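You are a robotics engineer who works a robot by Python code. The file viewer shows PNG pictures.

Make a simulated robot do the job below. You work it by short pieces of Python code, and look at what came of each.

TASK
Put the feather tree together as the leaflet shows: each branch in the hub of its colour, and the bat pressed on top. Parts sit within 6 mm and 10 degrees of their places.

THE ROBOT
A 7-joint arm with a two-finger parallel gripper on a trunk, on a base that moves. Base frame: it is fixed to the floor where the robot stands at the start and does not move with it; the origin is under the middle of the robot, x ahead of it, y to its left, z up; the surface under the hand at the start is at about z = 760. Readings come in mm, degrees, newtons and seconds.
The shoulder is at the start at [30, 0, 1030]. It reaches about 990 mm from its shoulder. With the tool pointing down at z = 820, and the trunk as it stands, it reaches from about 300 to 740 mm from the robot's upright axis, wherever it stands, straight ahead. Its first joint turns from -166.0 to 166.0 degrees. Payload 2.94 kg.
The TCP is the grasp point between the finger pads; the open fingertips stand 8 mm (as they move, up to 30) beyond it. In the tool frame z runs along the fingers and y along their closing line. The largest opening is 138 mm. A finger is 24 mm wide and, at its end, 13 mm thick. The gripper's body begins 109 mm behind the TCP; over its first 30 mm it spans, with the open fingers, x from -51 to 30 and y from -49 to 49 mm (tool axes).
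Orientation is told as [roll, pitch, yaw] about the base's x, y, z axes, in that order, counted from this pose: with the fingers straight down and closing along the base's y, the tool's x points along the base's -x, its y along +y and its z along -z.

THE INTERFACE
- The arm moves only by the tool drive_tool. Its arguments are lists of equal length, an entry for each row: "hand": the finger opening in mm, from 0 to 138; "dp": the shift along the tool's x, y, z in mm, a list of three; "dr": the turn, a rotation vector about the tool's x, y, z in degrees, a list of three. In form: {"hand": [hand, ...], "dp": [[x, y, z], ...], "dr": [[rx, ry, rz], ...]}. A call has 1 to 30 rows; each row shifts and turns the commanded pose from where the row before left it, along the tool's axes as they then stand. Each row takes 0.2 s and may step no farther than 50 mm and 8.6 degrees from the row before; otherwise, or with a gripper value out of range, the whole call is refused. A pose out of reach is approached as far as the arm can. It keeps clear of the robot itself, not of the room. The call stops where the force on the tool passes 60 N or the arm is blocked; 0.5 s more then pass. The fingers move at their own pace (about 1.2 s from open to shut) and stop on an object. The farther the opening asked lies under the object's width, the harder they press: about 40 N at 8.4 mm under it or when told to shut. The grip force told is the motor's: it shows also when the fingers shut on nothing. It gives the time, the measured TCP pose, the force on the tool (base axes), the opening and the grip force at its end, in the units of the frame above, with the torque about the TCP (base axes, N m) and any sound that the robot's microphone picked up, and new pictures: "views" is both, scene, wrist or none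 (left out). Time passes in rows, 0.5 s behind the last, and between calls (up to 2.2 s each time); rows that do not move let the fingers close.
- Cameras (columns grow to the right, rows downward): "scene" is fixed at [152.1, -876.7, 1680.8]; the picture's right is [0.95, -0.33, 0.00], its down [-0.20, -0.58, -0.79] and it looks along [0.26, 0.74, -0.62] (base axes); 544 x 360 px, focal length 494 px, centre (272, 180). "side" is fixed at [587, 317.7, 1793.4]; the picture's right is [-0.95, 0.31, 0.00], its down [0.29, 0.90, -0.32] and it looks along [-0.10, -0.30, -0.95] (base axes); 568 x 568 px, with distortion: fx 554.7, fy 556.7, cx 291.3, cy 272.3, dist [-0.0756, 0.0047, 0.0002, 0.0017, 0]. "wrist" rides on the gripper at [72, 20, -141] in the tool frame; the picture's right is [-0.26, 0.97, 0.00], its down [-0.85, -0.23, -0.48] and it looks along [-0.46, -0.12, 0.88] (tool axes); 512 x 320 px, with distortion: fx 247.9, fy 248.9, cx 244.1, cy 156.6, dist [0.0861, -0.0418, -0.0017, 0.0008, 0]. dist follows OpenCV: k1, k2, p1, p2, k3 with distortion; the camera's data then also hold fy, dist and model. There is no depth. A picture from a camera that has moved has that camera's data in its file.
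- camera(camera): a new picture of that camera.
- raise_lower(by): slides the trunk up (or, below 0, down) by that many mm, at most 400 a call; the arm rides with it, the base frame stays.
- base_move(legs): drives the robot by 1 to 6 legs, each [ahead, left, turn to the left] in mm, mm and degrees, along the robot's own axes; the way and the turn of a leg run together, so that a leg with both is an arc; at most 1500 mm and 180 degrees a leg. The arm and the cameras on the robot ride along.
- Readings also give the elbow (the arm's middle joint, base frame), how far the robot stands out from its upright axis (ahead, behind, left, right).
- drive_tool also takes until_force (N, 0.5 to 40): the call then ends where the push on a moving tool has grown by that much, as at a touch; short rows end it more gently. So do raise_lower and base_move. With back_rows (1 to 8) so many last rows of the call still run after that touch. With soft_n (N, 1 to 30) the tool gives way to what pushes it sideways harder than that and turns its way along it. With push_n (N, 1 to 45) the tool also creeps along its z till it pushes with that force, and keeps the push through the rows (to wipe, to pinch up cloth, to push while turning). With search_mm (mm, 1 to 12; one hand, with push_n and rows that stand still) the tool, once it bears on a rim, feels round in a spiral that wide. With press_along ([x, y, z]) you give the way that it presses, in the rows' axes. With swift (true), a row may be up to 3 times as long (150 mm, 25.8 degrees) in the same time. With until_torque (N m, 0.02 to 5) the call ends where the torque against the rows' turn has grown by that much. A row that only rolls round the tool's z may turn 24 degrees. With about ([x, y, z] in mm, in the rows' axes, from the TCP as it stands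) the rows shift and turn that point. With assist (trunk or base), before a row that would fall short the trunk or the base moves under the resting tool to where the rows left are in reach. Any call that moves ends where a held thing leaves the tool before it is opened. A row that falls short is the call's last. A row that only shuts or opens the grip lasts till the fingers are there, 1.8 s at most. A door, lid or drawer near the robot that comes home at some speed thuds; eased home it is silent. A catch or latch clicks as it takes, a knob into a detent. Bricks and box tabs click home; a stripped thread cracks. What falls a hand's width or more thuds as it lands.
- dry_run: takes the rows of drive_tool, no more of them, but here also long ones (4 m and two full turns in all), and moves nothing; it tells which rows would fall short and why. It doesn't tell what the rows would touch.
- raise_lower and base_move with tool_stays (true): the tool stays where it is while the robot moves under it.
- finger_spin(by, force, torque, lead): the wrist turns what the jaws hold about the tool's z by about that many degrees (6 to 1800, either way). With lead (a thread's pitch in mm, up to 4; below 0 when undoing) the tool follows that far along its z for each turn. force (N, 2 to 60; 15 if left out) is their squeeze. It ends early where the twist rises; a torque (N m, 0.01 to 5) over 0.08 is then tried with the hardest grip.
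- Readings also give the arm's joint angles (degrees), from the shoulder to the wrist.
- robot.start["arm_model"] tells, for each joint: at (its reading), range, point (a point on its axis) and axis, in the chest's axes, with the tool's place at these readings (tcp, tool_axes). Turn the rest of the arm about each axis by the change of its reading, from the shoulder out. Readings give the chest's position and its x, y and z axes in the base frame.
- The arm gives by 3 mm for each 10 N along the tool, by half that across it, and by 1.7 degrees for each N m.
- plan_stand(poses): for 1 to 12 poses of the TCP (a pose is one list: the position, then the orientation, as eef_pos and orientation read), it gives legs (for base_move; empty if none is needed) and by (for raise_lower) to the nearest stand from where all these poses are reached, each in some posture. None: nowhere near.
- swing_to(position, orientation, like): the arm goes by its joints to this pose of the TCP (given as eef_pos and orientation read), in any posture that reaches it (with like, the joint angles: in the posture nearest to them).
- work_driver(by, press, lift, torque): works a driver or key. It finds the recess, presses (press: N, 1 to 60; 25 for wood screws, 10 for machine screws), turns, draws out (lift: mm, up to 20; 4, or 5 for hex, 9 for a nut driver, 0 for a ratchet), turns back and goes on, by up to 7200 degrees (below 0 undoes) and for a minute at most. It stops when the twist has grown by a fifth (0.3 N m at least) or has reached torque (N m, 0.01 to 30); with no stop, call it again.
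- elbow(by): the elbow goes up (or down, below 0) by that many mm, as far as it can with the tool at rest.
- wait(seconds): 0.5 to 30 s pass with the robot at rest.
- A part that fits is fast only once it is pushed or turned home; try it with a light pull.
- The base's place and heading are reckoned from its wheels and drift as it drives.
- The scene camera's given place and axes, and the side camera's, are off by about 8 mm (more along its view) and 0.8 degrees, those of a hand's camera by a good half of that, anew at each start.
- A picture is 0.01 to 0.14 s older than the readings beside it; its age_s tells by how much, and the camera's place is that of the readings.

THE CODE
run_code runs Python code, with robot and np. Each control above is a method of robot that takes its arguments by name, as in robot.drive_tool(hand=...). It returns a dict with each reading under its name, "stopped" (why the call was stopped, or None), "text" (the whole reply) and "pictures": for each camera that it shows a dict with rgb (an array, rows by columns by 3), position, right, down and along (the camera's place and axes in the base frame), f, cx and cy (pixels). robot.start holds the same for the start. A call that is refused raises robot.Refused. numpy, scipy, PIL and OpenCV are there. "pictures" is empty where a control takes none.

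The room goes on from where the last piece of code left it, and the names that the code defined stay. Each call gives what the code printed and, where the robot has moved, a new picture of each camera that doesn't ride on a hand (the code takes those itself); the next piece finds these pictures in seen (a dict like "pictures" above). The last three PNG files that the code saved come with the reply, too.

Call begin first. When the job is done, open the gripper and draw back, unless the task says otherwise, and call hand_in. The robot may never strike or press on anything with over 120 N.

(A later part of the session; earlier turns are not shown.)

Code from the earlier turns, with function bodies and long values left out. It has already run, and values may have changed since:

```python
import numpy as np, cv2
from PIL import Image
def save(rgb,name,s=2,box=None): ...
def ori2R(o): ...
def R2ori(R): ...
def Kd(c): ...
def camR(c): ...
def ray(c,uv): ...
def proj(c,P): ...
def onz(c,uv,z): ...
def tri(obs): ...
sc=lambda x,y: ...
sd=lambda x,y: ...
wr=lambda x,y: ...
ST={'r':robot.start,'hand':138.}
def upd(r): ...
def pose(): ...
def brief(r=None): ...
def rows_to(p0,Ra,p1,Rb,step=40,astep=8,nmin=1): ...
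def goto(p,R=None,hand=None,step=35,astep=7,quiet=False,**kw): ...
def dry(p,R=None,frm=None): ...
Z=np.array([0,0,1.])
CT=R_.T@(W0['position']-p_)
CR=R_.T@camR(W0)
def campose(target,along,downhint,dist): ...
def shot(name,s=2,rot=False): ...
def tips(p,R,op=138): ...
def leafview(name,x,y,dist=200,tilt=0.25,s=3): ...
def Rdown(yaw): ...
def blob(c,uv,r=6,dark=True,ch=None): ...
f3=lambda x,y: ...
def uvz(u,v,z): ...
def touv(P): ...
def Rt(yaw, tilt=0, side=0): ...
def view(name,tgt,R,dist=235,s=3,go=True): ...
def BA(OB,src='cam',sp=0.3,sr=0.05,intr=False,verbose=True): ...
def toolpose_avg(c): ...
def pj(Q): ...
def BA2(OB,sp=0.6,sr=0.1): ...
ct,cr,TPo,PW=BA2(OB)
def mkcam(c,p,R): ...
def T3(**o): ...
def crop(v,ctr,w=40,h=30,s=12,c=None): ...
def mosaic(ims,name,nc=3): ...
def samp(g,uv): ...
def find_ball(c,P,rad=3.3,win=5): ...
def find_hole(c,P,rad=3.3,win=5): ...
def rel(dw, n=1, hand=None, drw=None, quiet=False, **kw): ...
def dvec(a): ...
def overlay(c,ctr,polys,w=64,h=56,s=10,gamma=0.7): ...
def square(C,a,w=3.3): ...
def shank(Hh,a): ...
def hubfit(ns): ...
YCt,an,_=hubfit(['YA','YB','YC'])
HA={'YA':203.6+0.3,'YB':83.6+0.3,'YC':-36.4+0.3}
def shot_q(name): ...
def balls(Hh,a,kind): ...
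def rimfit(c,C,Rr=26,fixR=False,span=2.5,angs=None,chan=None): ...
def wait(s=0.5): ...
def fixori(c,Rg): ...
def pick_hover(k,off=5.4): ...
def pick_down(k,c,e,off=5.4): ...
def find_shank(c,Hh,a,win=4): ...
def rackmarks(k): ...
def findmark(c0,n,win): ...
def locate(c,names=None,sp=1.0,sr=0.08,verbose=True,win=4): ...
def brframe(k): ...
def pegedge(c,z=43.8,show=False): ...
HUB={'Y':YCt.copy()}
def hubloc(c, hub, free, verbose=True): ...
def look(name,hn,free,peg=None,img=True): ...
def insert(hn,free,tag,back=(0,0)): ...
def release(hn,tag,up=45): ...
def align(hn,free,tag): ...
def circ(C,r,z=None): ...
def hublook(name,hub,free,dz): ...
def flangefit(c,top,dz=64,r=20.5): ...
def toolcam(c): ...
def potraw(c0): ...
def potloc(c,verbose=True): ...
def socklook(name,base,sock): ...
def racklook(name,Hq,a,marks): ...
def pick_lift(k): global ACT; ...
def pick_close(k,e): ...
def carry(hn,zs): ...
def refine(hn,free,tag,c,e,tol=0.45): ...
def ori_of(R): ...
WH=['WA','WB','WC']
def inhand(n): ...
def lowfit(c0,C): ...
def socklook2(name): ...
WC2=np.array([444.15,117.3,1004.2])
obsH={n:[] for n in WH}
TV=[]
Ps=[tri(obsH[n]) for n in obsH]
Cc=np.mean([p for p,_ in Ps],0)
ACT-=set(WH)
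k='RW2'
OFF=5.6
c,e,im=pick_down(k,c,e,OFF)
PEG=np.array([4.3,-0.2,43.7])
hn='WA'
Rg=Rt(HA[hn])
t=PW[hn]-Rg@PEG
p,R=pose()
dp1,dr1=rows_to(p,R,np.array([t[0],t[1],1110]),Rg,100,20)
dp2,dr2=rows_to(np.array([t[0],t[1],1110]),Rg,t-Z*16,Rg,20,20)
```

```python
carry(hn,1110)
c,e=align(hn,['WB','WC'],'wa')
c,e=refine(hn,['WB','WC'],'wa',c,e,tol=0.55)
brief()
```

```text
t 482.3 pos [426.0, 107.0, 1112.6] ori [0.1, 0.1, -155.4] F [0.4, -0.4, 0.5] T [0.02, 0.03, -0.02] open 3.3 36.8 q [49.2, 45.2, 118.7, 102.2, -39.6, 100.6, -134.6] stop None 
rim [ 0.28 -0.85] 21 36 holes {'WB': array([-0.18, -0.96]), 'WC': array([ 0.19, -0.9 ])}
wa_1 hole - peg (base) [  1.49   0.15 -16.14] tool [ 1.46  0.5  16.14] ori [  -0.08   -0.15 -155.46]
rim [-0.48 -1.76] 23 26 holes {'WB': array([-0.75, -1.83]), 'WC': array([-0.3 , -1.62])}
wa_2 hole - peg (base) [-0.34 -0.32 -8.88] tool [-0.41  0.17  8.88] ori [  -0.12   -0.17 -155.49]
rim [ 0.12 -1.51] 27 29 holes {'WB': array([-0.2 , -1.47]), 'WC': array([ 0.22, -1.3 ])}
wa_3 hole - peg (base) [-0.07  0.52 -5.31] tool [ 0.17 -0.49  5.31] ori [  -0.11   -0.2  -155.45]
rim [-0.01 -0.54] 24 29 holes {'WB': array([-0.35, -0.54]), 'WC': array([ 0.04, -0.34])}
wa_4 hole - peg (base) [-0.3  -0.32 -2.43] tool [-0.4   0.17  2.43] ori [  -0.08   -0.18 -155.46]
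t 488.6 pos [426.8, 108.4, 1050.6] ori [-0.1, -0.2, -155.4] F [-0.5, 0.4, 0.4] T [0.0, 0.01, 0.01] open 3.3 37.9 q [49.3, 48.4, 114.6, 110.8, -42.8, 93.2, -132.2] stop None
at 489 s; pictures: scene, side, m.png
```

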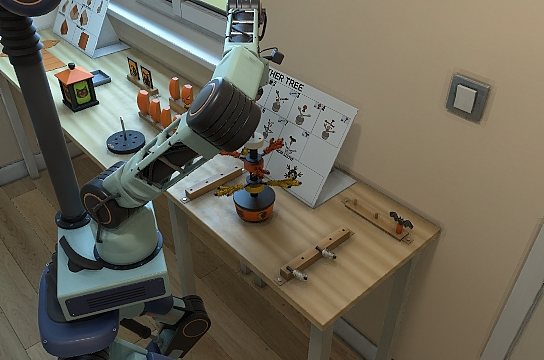

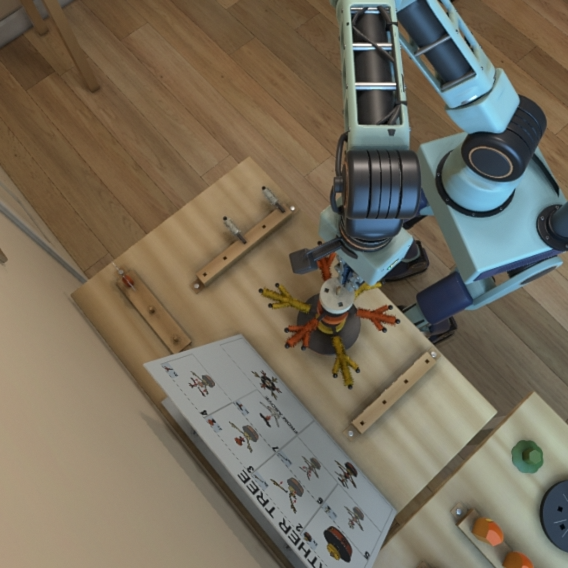

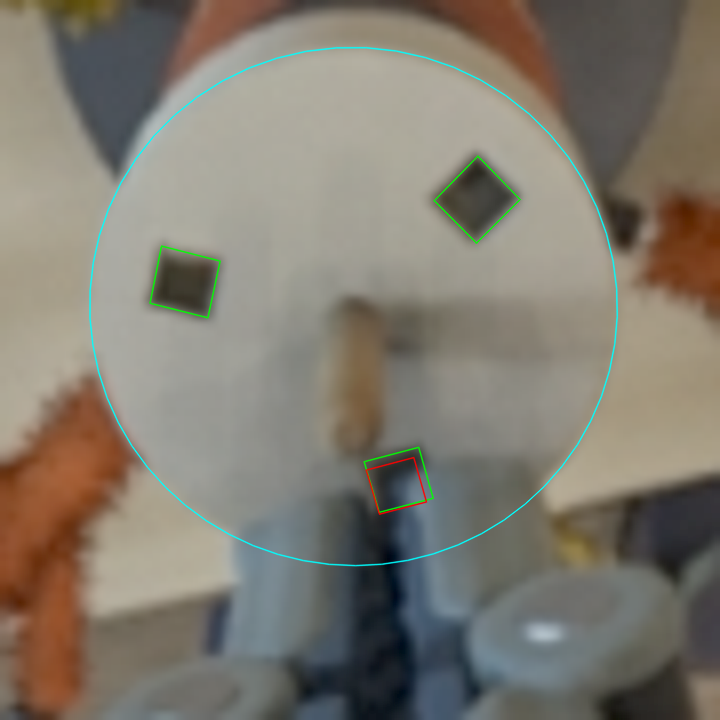

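```python
c,e=insert(hn,['WB','WC'],'wa',back=(e[0]*.4,e[1]*.4))
if e[2]>13: release(hn,'wa',up=70)
```

```text
t 493.4 pos [425.6, 107.2, 1033.1] ori [-0.1, -0.2, -155.4] F [0.2, -0.1, 1.3] T [-0.01, 0.02, 0.03] open 3.3 37.1 q [49.3, 49.2, 113.2, 113.1, -43.9, 91.0, -131.5] stop stopped in row 19: the force on the tool changed by as much as was asked; the commanded pose now lies on the row's line, as far along as the tool got 
rim [-0.11 -2.11] 28 32 holes {'WB': array([-0.64, -2.22]), 'WC': array([-0.31, -2.09])}
wa_in hole - peg (base) [-0.13 -0.29 15.17] tool [ -0.28   0.19 -15.17] ori [  -0.06   -0.15 -155.51]
rim [ 1.12 -1.24] 26 44 holes {}
ball offsets px [([-0.6, -0.3], np.float64(0.5))]
at 496 s; pictures: scene, side, m.png, rel.png
```

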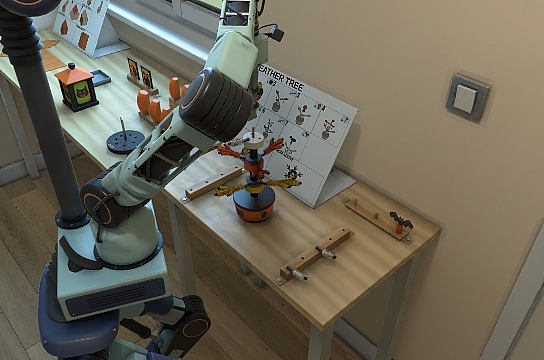

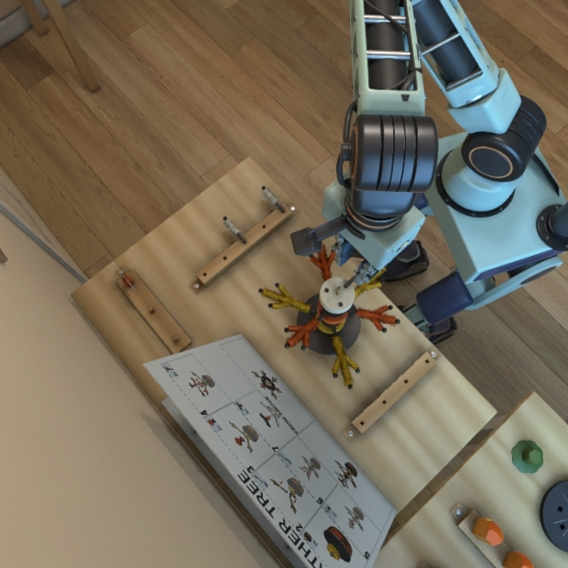

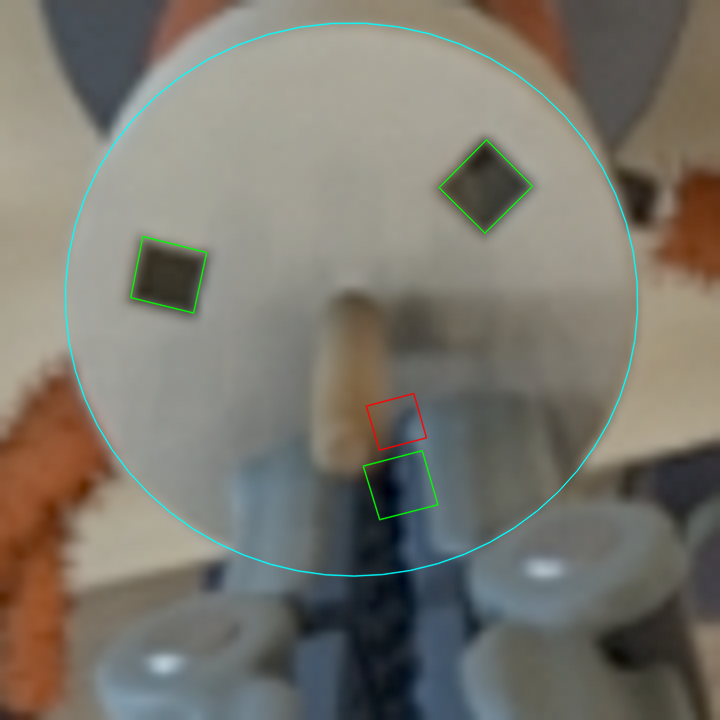

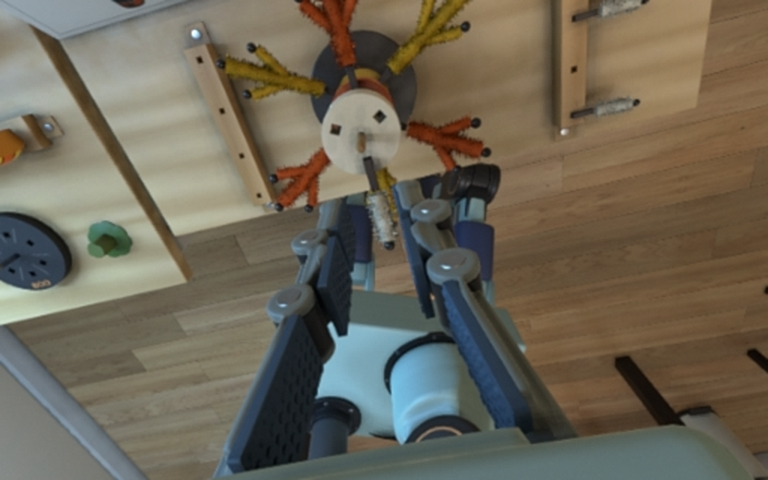

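```python
p,R=pose(); goto([p[0],p[1],1115],quiet=True,hand=14)
goto(uvz(450,-210,1110),Rt(70),quiet=True)
goto(uvz(461,-308,1090),Rt(-66.4),quiet=True)
r=upd(robot.elbow(by=120)); print(r['elbow']); brief()
k='RW3'; OFF=5.6
c,e=pick_hover(k,OFF)
c,e,im=pick_down(k,c,e,OFF)
if np.abs(e).max()<1.5: ht,pe=pick_close(k,e)
```

```text
[197.5, -78.1, 1375.9]
t 507.4 pos [545.8, -96.1, 1089.5] ori [-0.3, -0.1, -66.3] F [0.3, -0.4, -0.3] T [0.0, 0.0, -0.01] open 14.2 0.0 q [32.1, 10.8, 29.3, 88.5, -5.5, 82.5, 63.8] stop None 
located with 6 marks; shift [-1.91  0.66 -0.27 -0.01  0.02 -0.04] res {'SRW1': 0.2, 'RW1_m': 1.1, 'Q_RW2': 0.0, 'SRW3': 0.3, 'Q_RO2': 0.2, 'Q_RO1': 0.3}
hover err [  1.24   0.28 -13.98] [  0.09   0.09 -66.26]
err [-0.34  0.46 -8.26]
touch: True
located with 5 marks; shift [-2.39  0.51 -1.14 -0.01  0.01 -0.03] res {'SRW1': 0.1, 'RW1_m': 1.1, 'Q_RW2': 0.1, 'Q_RO2': 0.4, 'Q_RO1': 0.5}
down err [0.03 0.31 0.42] [  0.07   0.04 -66.27]
t 517.8 pos [546.0, -97.9, 813.6] ori [-0.2, -0.1, -66.1] F [-1.5, 1.4, 0.4] T [0.07, 0.0, 0.0] open 3.6 28.4 q [25.8, 28.8, 22.4, 113.1, -16.2, 41.2, 72.6] stop None 
t 520.2 pos [545.8, -97.6, 857.3] ori [-0.1, -0.2, -66.1] F [0.9, -0.3, -0.4] T [0.02, 0.01, 0.01] open 3.6 28.7 q [27.1, 23.9, 23.8, 111.7, -13.2, 47.0, 70.1] stop None 
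hole seen at [ 460.82 -302.74  784.  ] 0.6 shank was [ 460.9 -302.1  784. ]
hole in tool at grip [ 3.98  0.18 29.07] edge (np.float64(6.76), np.float64(-0.7), 53)
at 521 s; pictures: scene, side, m.png
```

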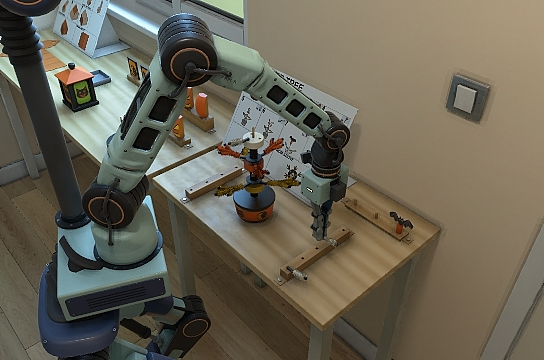

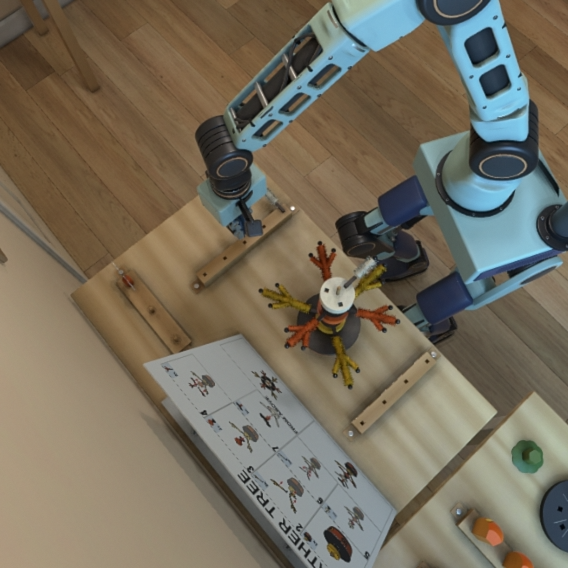

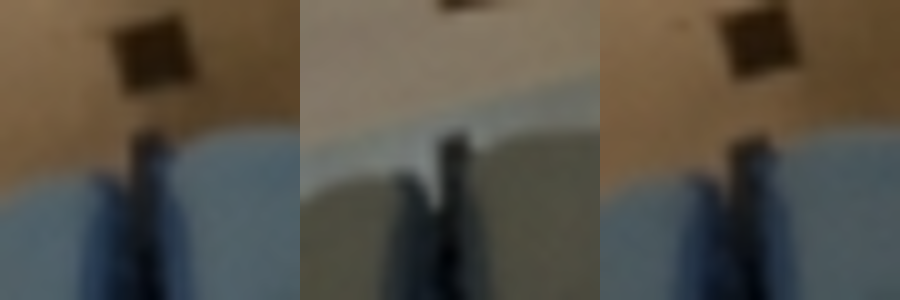

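```python
PEG=np.array([4.25,-0.05,43.5])
hn='WB'
carry(hn,1112)
c,e=align(hn,['WC'],'wb')
c,e=refine(hn,['WC'],'wb',c,e,tol=0.55)
```

```text
t 528.3 pos [450.9, 138.6, 1114.2] ori [-0.2, -0.1, 84.1] F [-0.6, 0.1, 0.4] T [-0.03, -0.01, 0.0] open 3.6 28.2 q [54.1, 16.0, 96.5, 95.7, -16.0, 86.0, -40.6] stop None 
rim [ 0.1  -1.15] 31 45 holes {'WC': array([ 0.07, -0.85])}
wb_1 hole - peg (base) [  0.92  -0.87 -16.7 ] tool [ 0.85 -0.97 16.7 ] ori [-0.08 -0.21 84.64]
rim [-0.29 -0.64] 28 35 holes {'WC': array([-0.34, -0.42])}
wb_2 hole - peg (base) [ 0.4   0.36 -8.99] tool [-0.42 -0.44  8.98] ori [ 0.53  0.19 84.62]
rim [-0.52 -0.18] 23 35 holes {'WC': array([-0.49,  0.07])}
wb_3 hole - peg (base) [ 0.2   0.11 -4.72] tool [-0.14 -0.23  4.72] ori [ 0.52  0.21 84.59]
rim [-0.14  0.62] 23 33 holes {'WC': array([-0.12,  0.62])}
wb_4 hole - peg (base) [ 0.82  1.78 -2.97] tool [-1.86 -0.68  2.95] ori [ 0.57  0.2  84.58]
rim [ 0.22 -0.13] 24 33 holes {'WC': array([ 0.22, -0.18])}
wb_r hole - peg (base) [-0.75  0.44 -1.64] tool [-0.37  0.78  1.64] ori [ 0.58  0.18 84.58]
rim [-0.23 -0.85] 22 33 holes {'WC': array([-0.25, -0.75])}
wb_r hole - peg (base) [ 0.14 -0.1  -1.02] tool [ 0.08 -0.16  1.02] ori [ 0.56  0.2  84.59]
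at 537 s; pictures: scene, side, m.png
```

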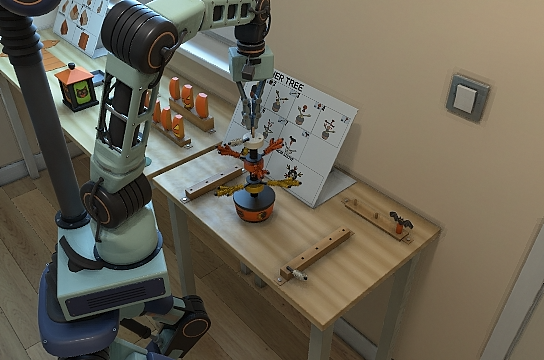

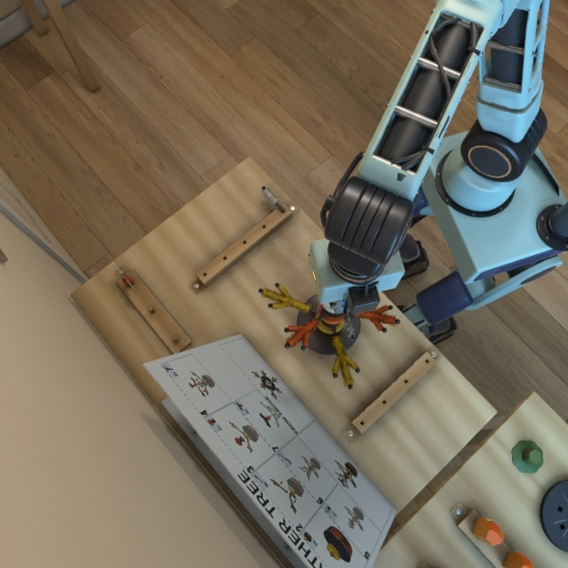

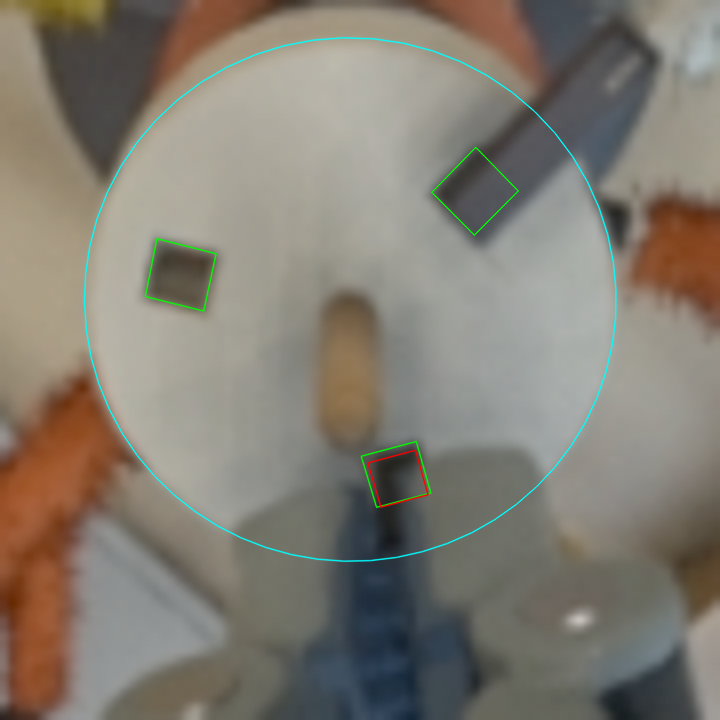

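```python
r=rel([0,0,-20],20,until_force=3)
c,e=look('wb_in',hn,['WC'])
if e[2]>13: release(hn,'wb',up=70)
```

```text
t 541.7 pos [446.6, 138.5, 1032.3] ori [0.5, 0.2, 84.6] F [0.6, 0.2, 0.0] T [-0.01, 0.04, -0.01] open 3.6 28.4 q [49.9, 17.6, 90.5, 107.4, -18.1, 74.1, -38.7] stop stopped in row 20: the force on the tool changed by as much as was asked; the commanded pose now lies on the row's line, as far along as the tool got 
rim [-0.3   0.11] 24 35 holes {'WC': array([-0.45,  0.17])}
wb_in hole - peg (base) [ 0.31  0.23 15.79] tool [ -0.2   -0.16 -15.79] ori [ 0.47  0.23 84.58]
rim [-0.3  -0.77] 41 46 holes {}
ball offsets px [([0.4, -1.0], np.float64(0.57))]
at 544 s; pictures: scene, side, m.png, rel.png
```

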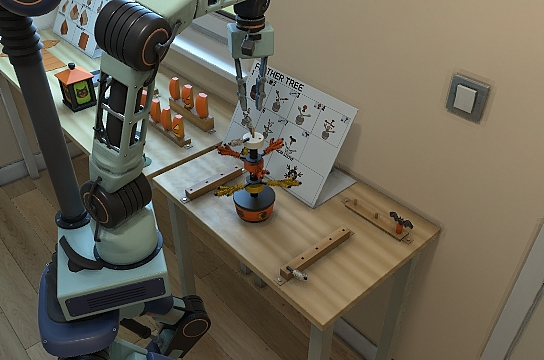

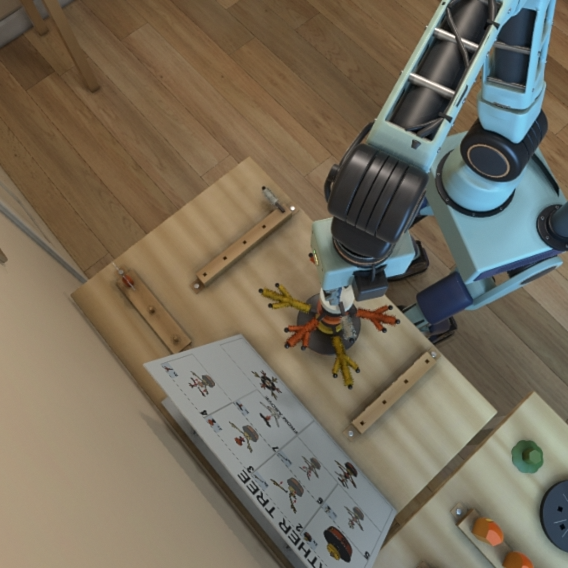

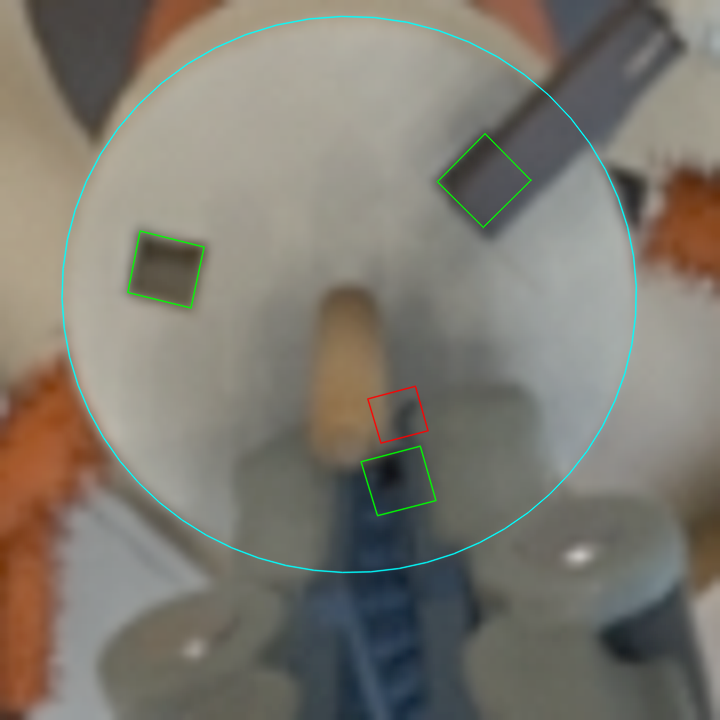

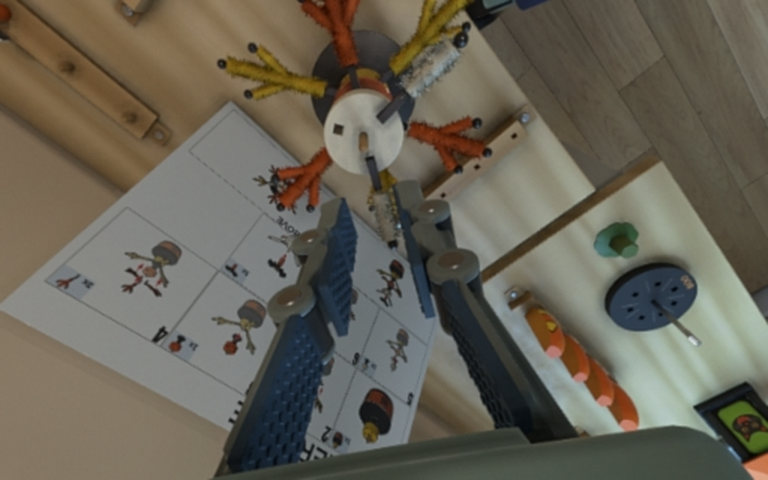

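```python
p,R=pose(); goto([p[0],p[1],1115],quiet=True,hand=14)
goto(uvz(430,-220,1110),Rt(10),quiet=True)
goto(uvz(361,-308,1080),Rt(-66.4),quiet=True)
r=upd(robot.elbow(by=120)); print(r['elbow']); brief()
k='RW1'; OFF=5.6
c,e=pick_hover(k,OFF)
c,e,im=pick_down(k,c,e,OFF); Image.fromarray(im).save('d.png')
if np.abs(e).max()<1.5: ht,pe=pick_close(k,e)
```

```text
[103.3, -108.4, 1384.0]
t 550.9 pos [453.5, -138.8, 1078.8] ori [0.2, 0.1, -66.4] F [-0.1, -0.1, -0.4] T [0.02, 0.01, -0.01] open 13.9 0.1 q [119.8, 11.4, 112.9, 105.7, -10.5, 78.9, 61.9] stop None 
located with 4 marks; shift [-0.63  0.5  -1.09 -0.01  0.04  0.  ] res {'SRW1': 0.3, 'Q_RW2': 0.2, 'Q_RO1': 0.2, 'Q_RW3': 0.1}
hover err [  0.77  -0.99 -14.5 ] [  0.13   0.19 -66.26]
err [ 0.01  0.07 -8.4 ]
touch: True
located with 5 marks; shift [-0.91  1.32 -1.6  -0.    0.03 -0.  ] res {'SRW1': 0.4, 'RW1_m': 0.8, 'Q_RW2': 0.1, 'Q_RO1': 0.2, 'Q_RW3': 0.2}
down err [0.69 0.55 1.07] [  0.04   0.24 -66.31]
t 562.0 pos [454.1, -136.8, 814.8] ori [0.0, 0.5, -66.3] F [-0.9, 1.8, -0.3] T [0.06, 0.03, -0.04] open 3.7 22.1 q [144.8, -30.7, 120.6, 129.0, 41.3, 42.5, 12.9] stop None 
t 564.4 pos [454.2, -137.1, 857.4] ori [0.1, 0.3, -66.4] F [-1.5, -0.3, 0.9] T [0.03, 0.01, 0.0] open 3.7 21.5 q [137.3, -26.5, 111.9, 127.3, 34.3, 47.7, 18.5] stop None 
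hole seen at [ 361.21 -302.55  784.  ] 0.6 shank was [ 361.01 -302.18  784.  ]
hole in tool at grip [ 3.89  0.11 29.05] edge (np.float64(6.58), np.float64(-0.7), 49)
at 565 s; pictures: scene, side, d.png, m.png
```

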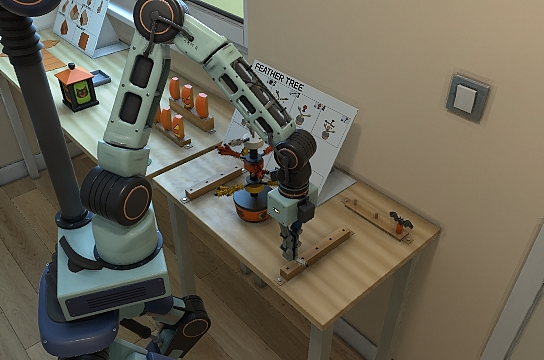

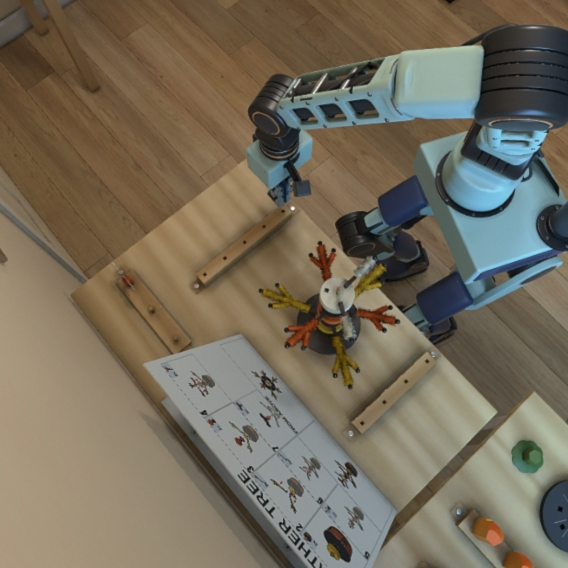

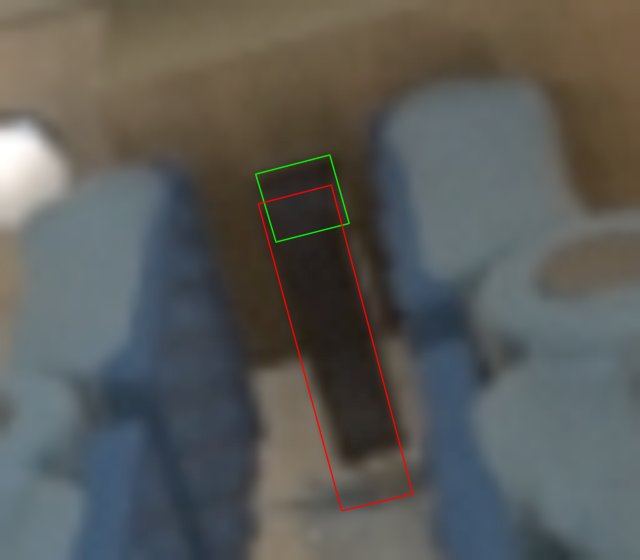

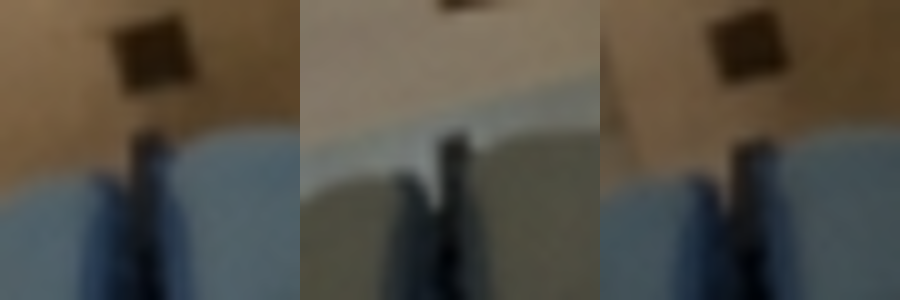

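```python
PEG=np.array([4.1,0.0,43.5])
hn='WC'
carry(hn,1112); print(ST['r']['elbow'])
c,e=align(hn,[],'wc')
c,e=refine(hn,[],'wc',c,e,tol=0.55)
```

```text
t 568.7 pos [461.3, 106.2, 1113.0] ori [-0.2, 0.0, -35.5] F [0.7, -0.6, 0.4] T [0.02, 0.01, -0.01] open 3.7 22.0 q [82.8, -32.3, 74.3, 96.3, 30.8, 93.0, 26.1] stop None 
[114.3, 155.4, 1333.3]
rim [0.46 0.61] 25 31 holes {}
wc_1 hole - peg (base) [ -0.65   0.38 -15.51] tool [ 0.73 -0.09 15.51] ori [  0.07   0.11 -35.68]
rim [ 1.17 -0.4 ] 19 30 holes {}
wc_2 hole - peg (base) [-0.31  0.11 -9.12] tool [ 0.36 -0.1   9.12] ori [  0.14  -0.26 -35.08]
rim [ 0.3  -0.12] 18 29 holes {}
wc_3 hole - peg (base) [ 0.33  1.24 -5.02] tool [0.47 1.19 5.02] ori [  0.15  -0.3  -35.07]
rim [ 1.27 -0.28] 22 29 holes {}
wc_4 hole - peg (base) [ 0.43 -0.16 -3.56] tool [-0.43  0.11  3.56] ori [  0.08  -0.28 -35.12]
at 575 s; pictures: scene, side, m.png
```

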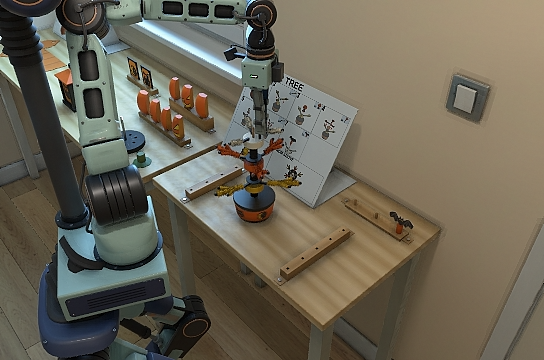

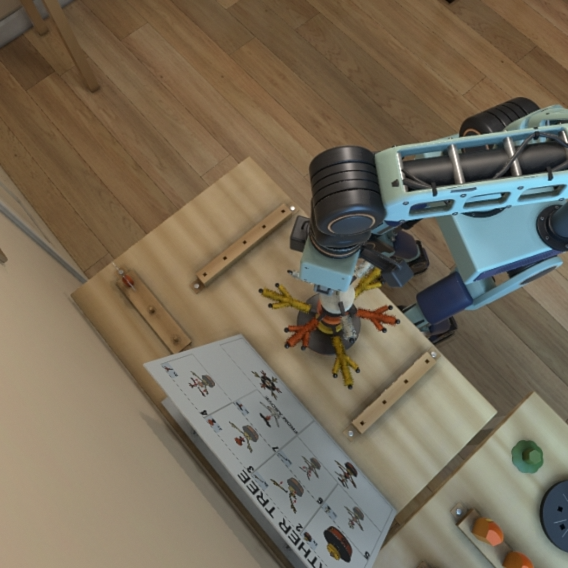

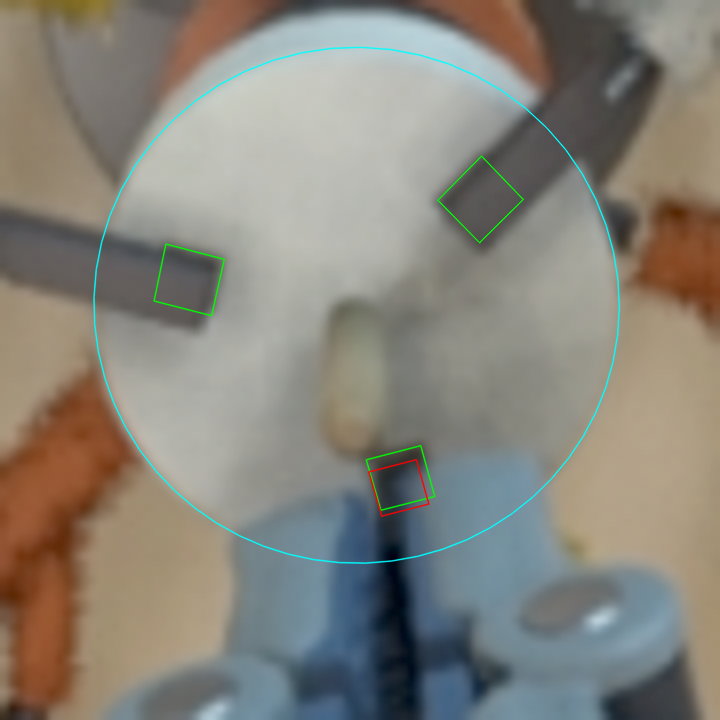

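```python
rel([e[0]*.4,e[1]*.4,-1],1,quiet=True)
r=rel([0,0,-22],22,until_force=3)
c,e=look('wc_in',hn,[])
if e[2]>13: release(hn,'wc',up=70)
```

```text
t 579.9 pos [462.3, 104.9, 1032.0] ori [0.1, -0.3, -35.1] F [0.6, 0.5, 0.3] T [0.02, -0.02, 0.0] open 3.7 22.3 q [82.9, -34.5, 78.6, 107.9, 34.1, 81.2, 22.8] stop stopped in row 20: the force on the tool changed by as much as was asked; the commanded pose now lies on the row's line, as far along as the tool got 
rim [ 0.52 -0.58] 23 30 holes {}
wc_in hole - peg (base) [-0.19 -0.18 15.61] tool [ -0.03  -0.23 -15.61] ori [  0.09  -0.3  -35.08]
rim [1.28 0.03] 34 46 holes {}
ball offsets px [([0.4, -0.4], np.float64(0.47))]
at 583 s; pictures: scene, side, m.png, rel.png
```

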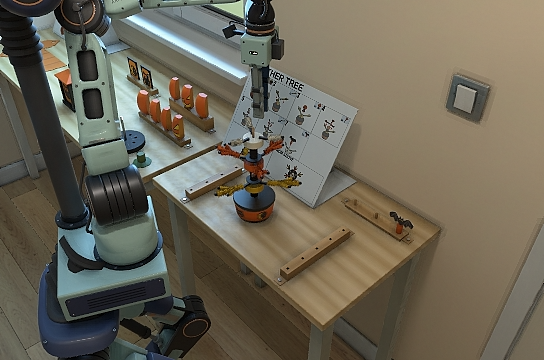

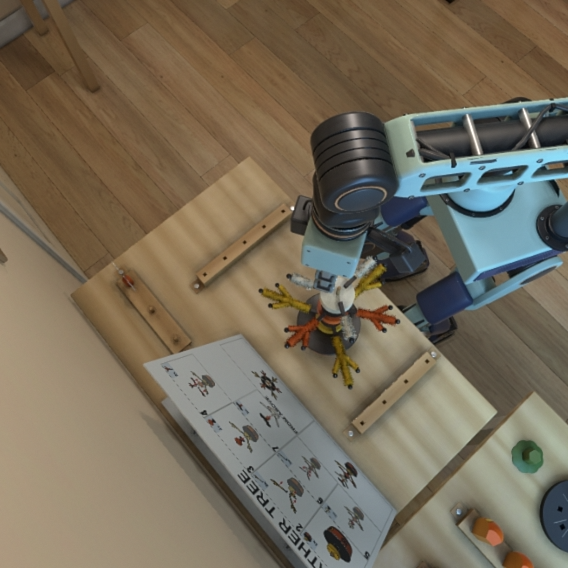

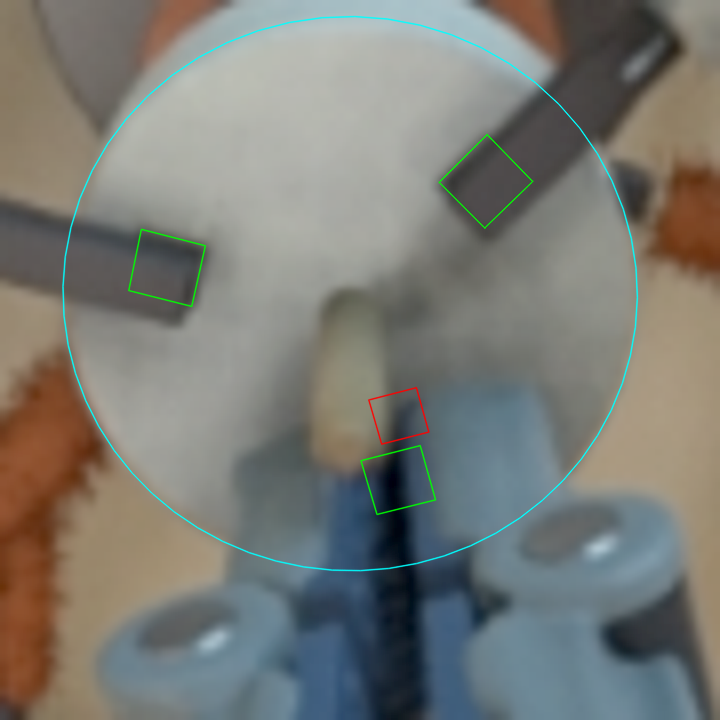

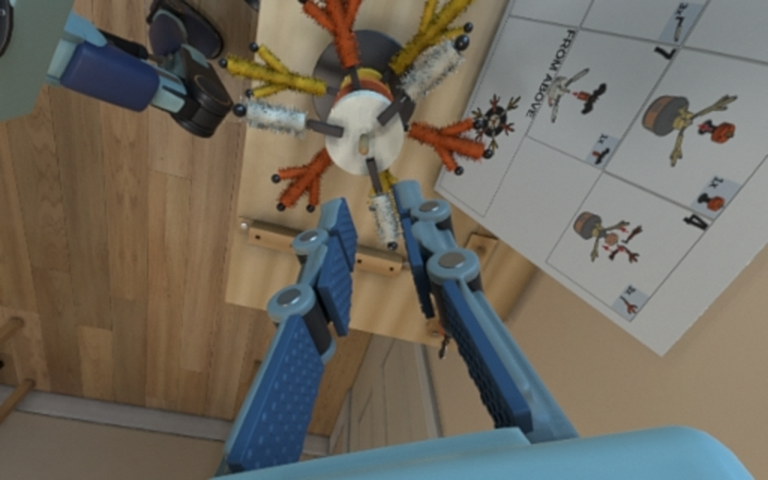

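```python
p,R=pose(); goto([p[0],p[1],1150],quiet=True,hand=60)
goto([560,-130,1160],Rt(0)); print(ST['r']['elbow'])
p,R=pose()
r=upd(robot.swing_to(position=[560,-130,1160],orientation=[0,0,0],like=[40,18,35,72,-10,92,0])); brief(); print(r['elbow'])
# bat geometry from the stored pictures
print('bat sleeve foot',T3(b3=(547,725),h2=(555,340),h1=(547,445),b2=(966,711)))
print('eyes',T3(b3=(537,799),h2=(535,394),h1=(530,511),b2=(991,784)))
print('left wing tip',T3(b3=(611,803),h2=(627,440),h1=(619,492)))
print('right wing tip',T3(b3=(462,803),h2=(432,350),b2=(935,805)))
```

```text
t 585.5 pos [558.6, -132.4, 1156.7] ori [0.6, 0.1, 0.2] F [-0.9, -0.1, 0.8] T [-0.07, 0.0, -0.01] open 59.9 0.1 q [144.5, -25.7, 107.8, 72.5, 25.1, 98.6, -31.2] stop None 
[261.3, 28.9, 1347.3]
t 589.8 pos [559.5, -130.1, 1160.7] ori [0.0, 0.0, 0.0] F [0.6, 0.0, 0.5] T [0.0, -0.02, 0.01] open 59.9 0.1 q [37.7, 15.7, 35.5, 71.7, -9.1, 95.4, -4.1] stop None 
[214.7, -97.4, 1365.6]
bat sleeve foot (array([ 678.3 , -393.04,  768.24]), [[0.7, -0.3], [0.1, 1.0], [-0.6, 0.4], [-0.7, -0.1]])
eyes (array([ 679.6 , -392.84,  809.88]), [[0.1, 0.2], [-0.2, -0.1], [0.2, 0.0], [-0.2, -0.1]])
left wing tip (array([ 679.84, -355.76,  810.74]), [[0.1, 0.3], [-0.4, -0.3], [0.3, -0.4]])
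right wing tip (array([ 682.93, -429.42,  807.79]), [[0.2, -2.1], [0.5, 0.3], [0.8, 1.9]])
at 590 s; pictures: scene, side
```

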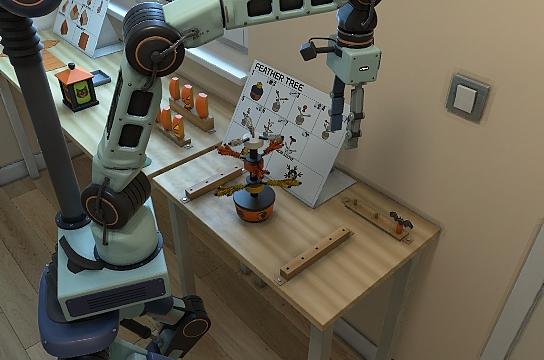

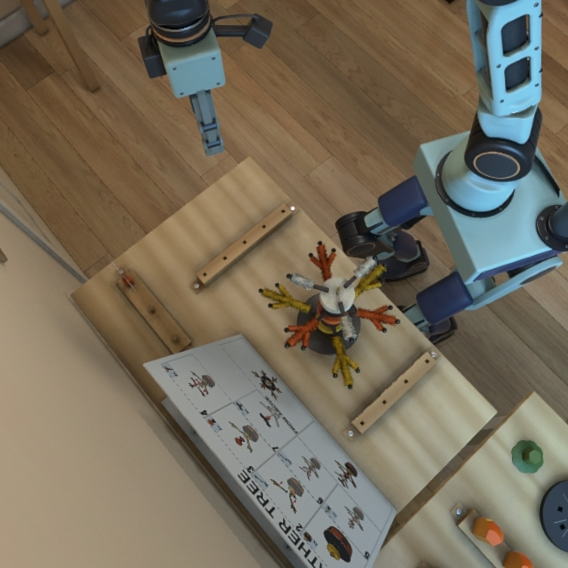

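```python
BAT=uvz(680.4,-392.7,0)
ST['hand']=100
goto(uvz(560,-380,1000),Rt(23.6),quiet=True); print(ST['r']['elbow'])
BV={}
def bview(name,R,dist,tz=795):
    tgt=BAT+Z*tz; pp=tgt-R@(CT+CR[:,2]*dist); print(name,touv(pp),'tips z',min(t[2] for t in tips(pp,R,100))-15)
    goto(pp,R,quiet=True); wait(); s=shot_q(name); c=locate(s,names=['Q_RO2','Q_RW2','Q_RW3'],verbose=True); BV[name]=c; print(ST['r']['elbow'],ST['r']['joint angles']); return c
bview('t_f',Rt(23.6,30),235)
goto(uvz(610,-380,930),Rt(23.6,10),quiet=True)
bview('t_r',Rt(113.6),250)
ims=[overlay(BV[n],BAT+Z*795,[(circ(BAT,8,766),(0,255,0)),(circ(BAT,8,796),(0,255,0))],w=100,h=90,s=7,gamma=0.6) for n in BV]
mosaic(ims,'m.png',2); save(BV['t_f']['rgb'],'w.png',2)
```

```text
[316.1, -138.0, 1305.5]
t_f [ 617.71 -380.36  833.31] tips z 803.6537075230622
no marks
[315.1, -203.4, 1276.2] [42.1, 42.6, 39.3, 100.8, -18.2, 20.1, -24.6]
t_r [ 666.2  -434.72  872.73] tips z 847.7255575284329
located with 1 marks; shift [ 0.18 -0.62 -0.19 -0.01 -0.02  0.02] res {'Q_RW3': 0.1}
[428.6, -140.5, 1154.9] [21.1, 65.6, 43.2, 39.6, -38.8, 83.7, -108.9]
at 598 s; pictures: scene, side, m.png, w.png
```

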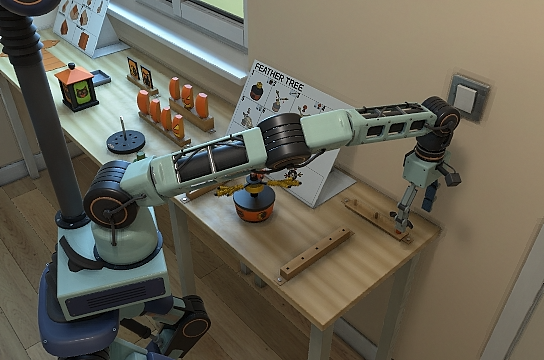

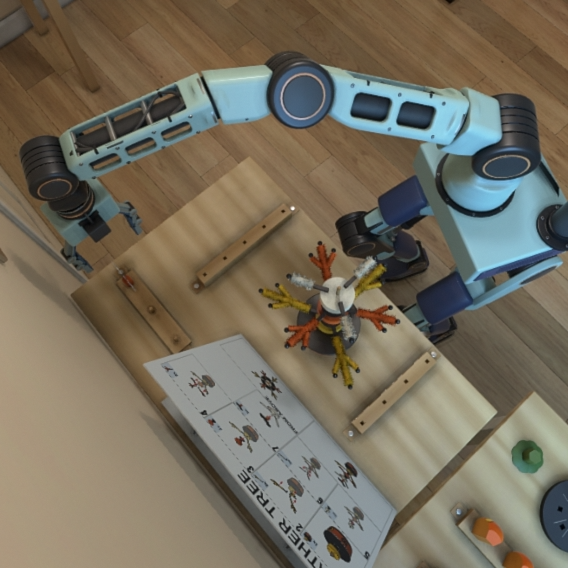

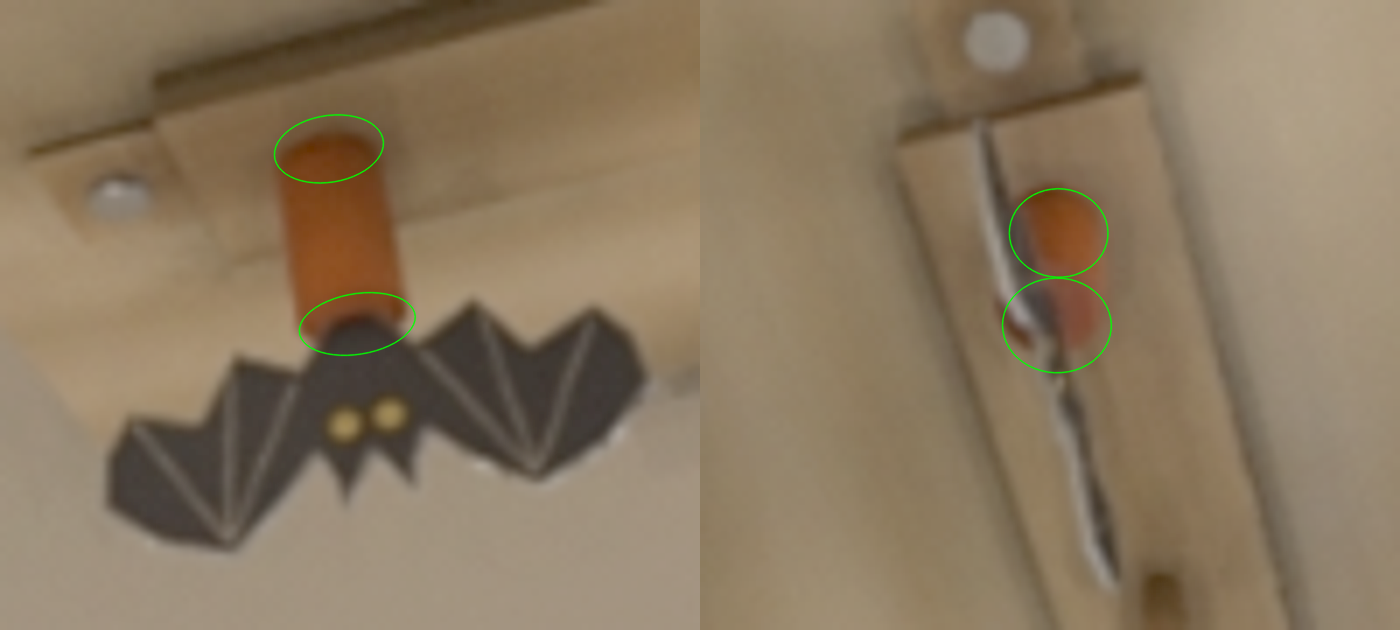

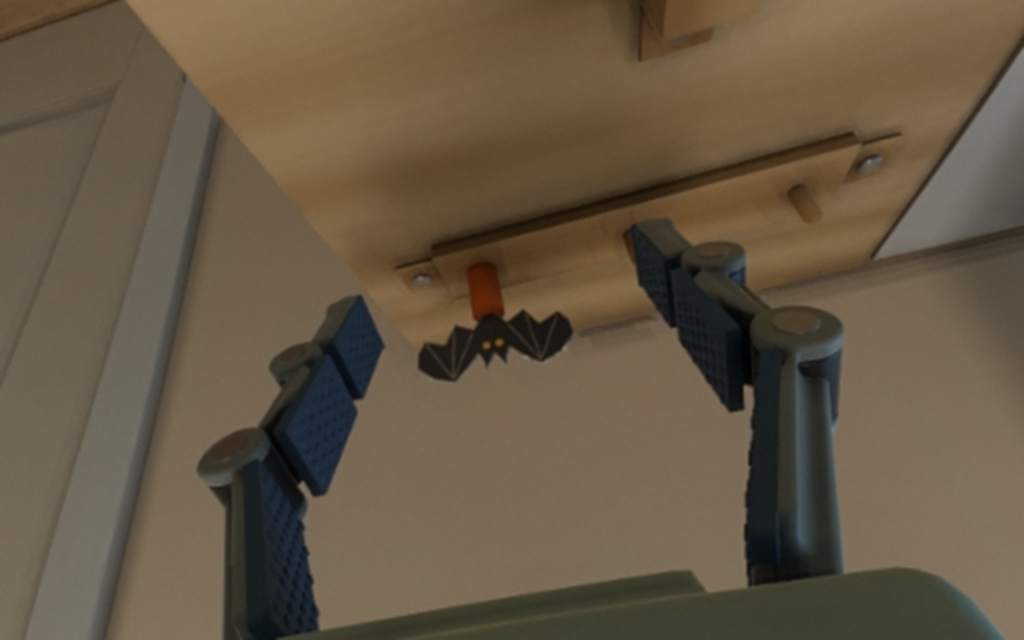

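```python
def footfit(c,C,r=7.5,angs=np.arange(110,271,6),fixR=True): return rimfit(c,C,r,fixR,span=2,angs=angs)
for n in BV:
    print(n,[ (touv(f[0]),round(f[1],2),f[2:]) for f in [footfit(BV[n],BAT+Z*768,angs=np.arange(100,261,5),fixR=False),footfit(BV[n],BAT+Z*768,angs=np.arange(100,261,5))]])
goto(BAT+Z*875,Rt(113.6),hand=30,quiet=True,step=15); wait()
def batlook(name):
    s=shot_q(name); c=mkcam(s,*toolpose_avg(s)); best=None
    f=footfit(c,BAT+Z*768,angs=np.arange(100,261,5)); f=footfit(c,f[0],angs=np.arange(100,261,5))
    e=f[0]+Z*(12+29.5)-c['tp']; print(name,'foot',touv(f[0]),f[2:],'err',touv(e),R2ori(c['tR']))
    Image.fromarray(overlay(c,BAT+Z*790,[(circ(f[0],7.5),(0,255,0)),(circ(f[0],7.5,798),(0,255,255))],w=70,h=90,s=8,gamma=0.6)).save('m.png')
    return c,e
c,e=batlook('b_1')
```

```text
t_f [(array([ 680.98, -393.18,  768.  ]), np.float64(7.61), (23, 30)), (array([ 680.82, -393.16,  768.  ]), 7.5, (24, 30))]
t_r [(array([ 680.87, -394.5 ,  768.  ]), np.float64(7.94), (25, 28)), (array([ 680.62, -395.03,  768.  ]), 7.5, (24, 30))]
b_1 foot [ 680.75 -393.33  768.  ] (23, 32) err [  0.29   1.04 -65.25] [  0.21  -0.06 113.75]
at 599 s; pictures: scene, side, m.png
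```

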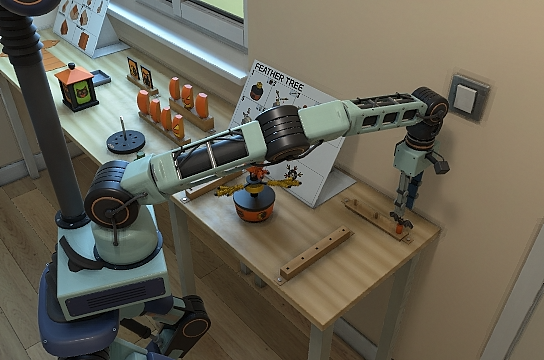

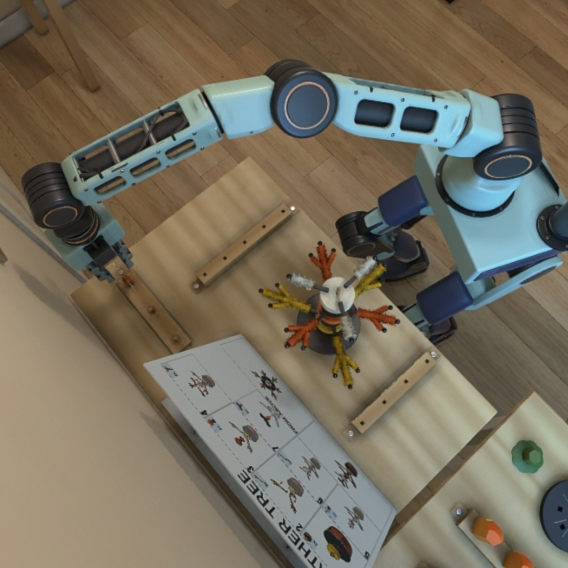

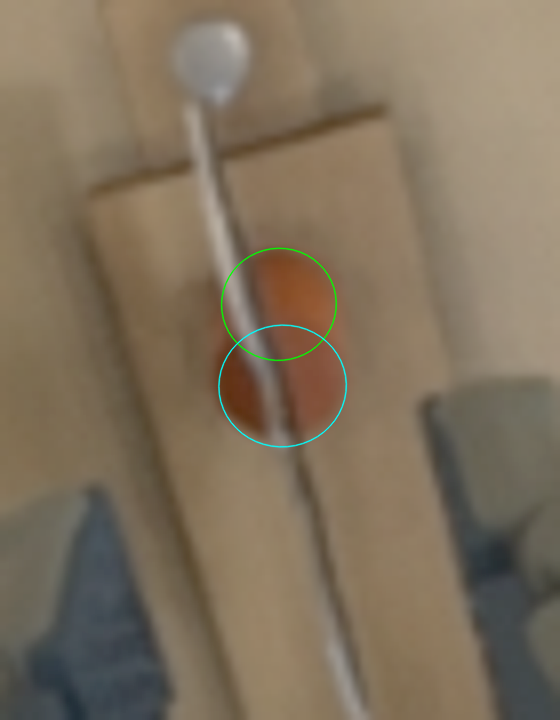

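```python
BAT=uvz(680.7,-393.2,0)
rel([e[0],e[1],-35],5,until_force=3,quiet=True,drw=fixori(c,Rt(113.6))); wait()
c,e=batlook('b_2')
rel([e[0]*.8,e[1]*.8,e[2]+10],4,until_force=3,quiet=True); wait()
c,e=batlook('b_3')
rel([e[0]*.7,e[1]*.7,e[2]],4,until_force=3); wait()
c,e=batlook('b_4')
```

```text
b_2 foot [ 680.07 -393.9   768.  ] (27, 32) err [ -1.31  -0.55 -30.9 ] [  0.19  -0.05 113.72]
b_3 foot [ 680.57 -393.87  768.  ] (17, 26) err [-1.67 -0.42 -8.62] [  0.2   -0.03 113.7 ]
t 604.8 pos [781.7, -88.5, 808.8] ori [0.2, 0.0, 113.7] F [-0.5, 0.0, 0.5] T [0.0, 0.02, -0.01] open 29.9 0.2 q [19.5, 68.3, 43.2, 46.2, -40.9, 76.7, -102.7] stop None 
b_4 foot [ 681.02 -394.93  768.  ] (14, 18) err [ 0.53 -0.09  0.49] [  0.23  -0.03 113.69]
at 605 s; pictures: scene, side, m.png
```

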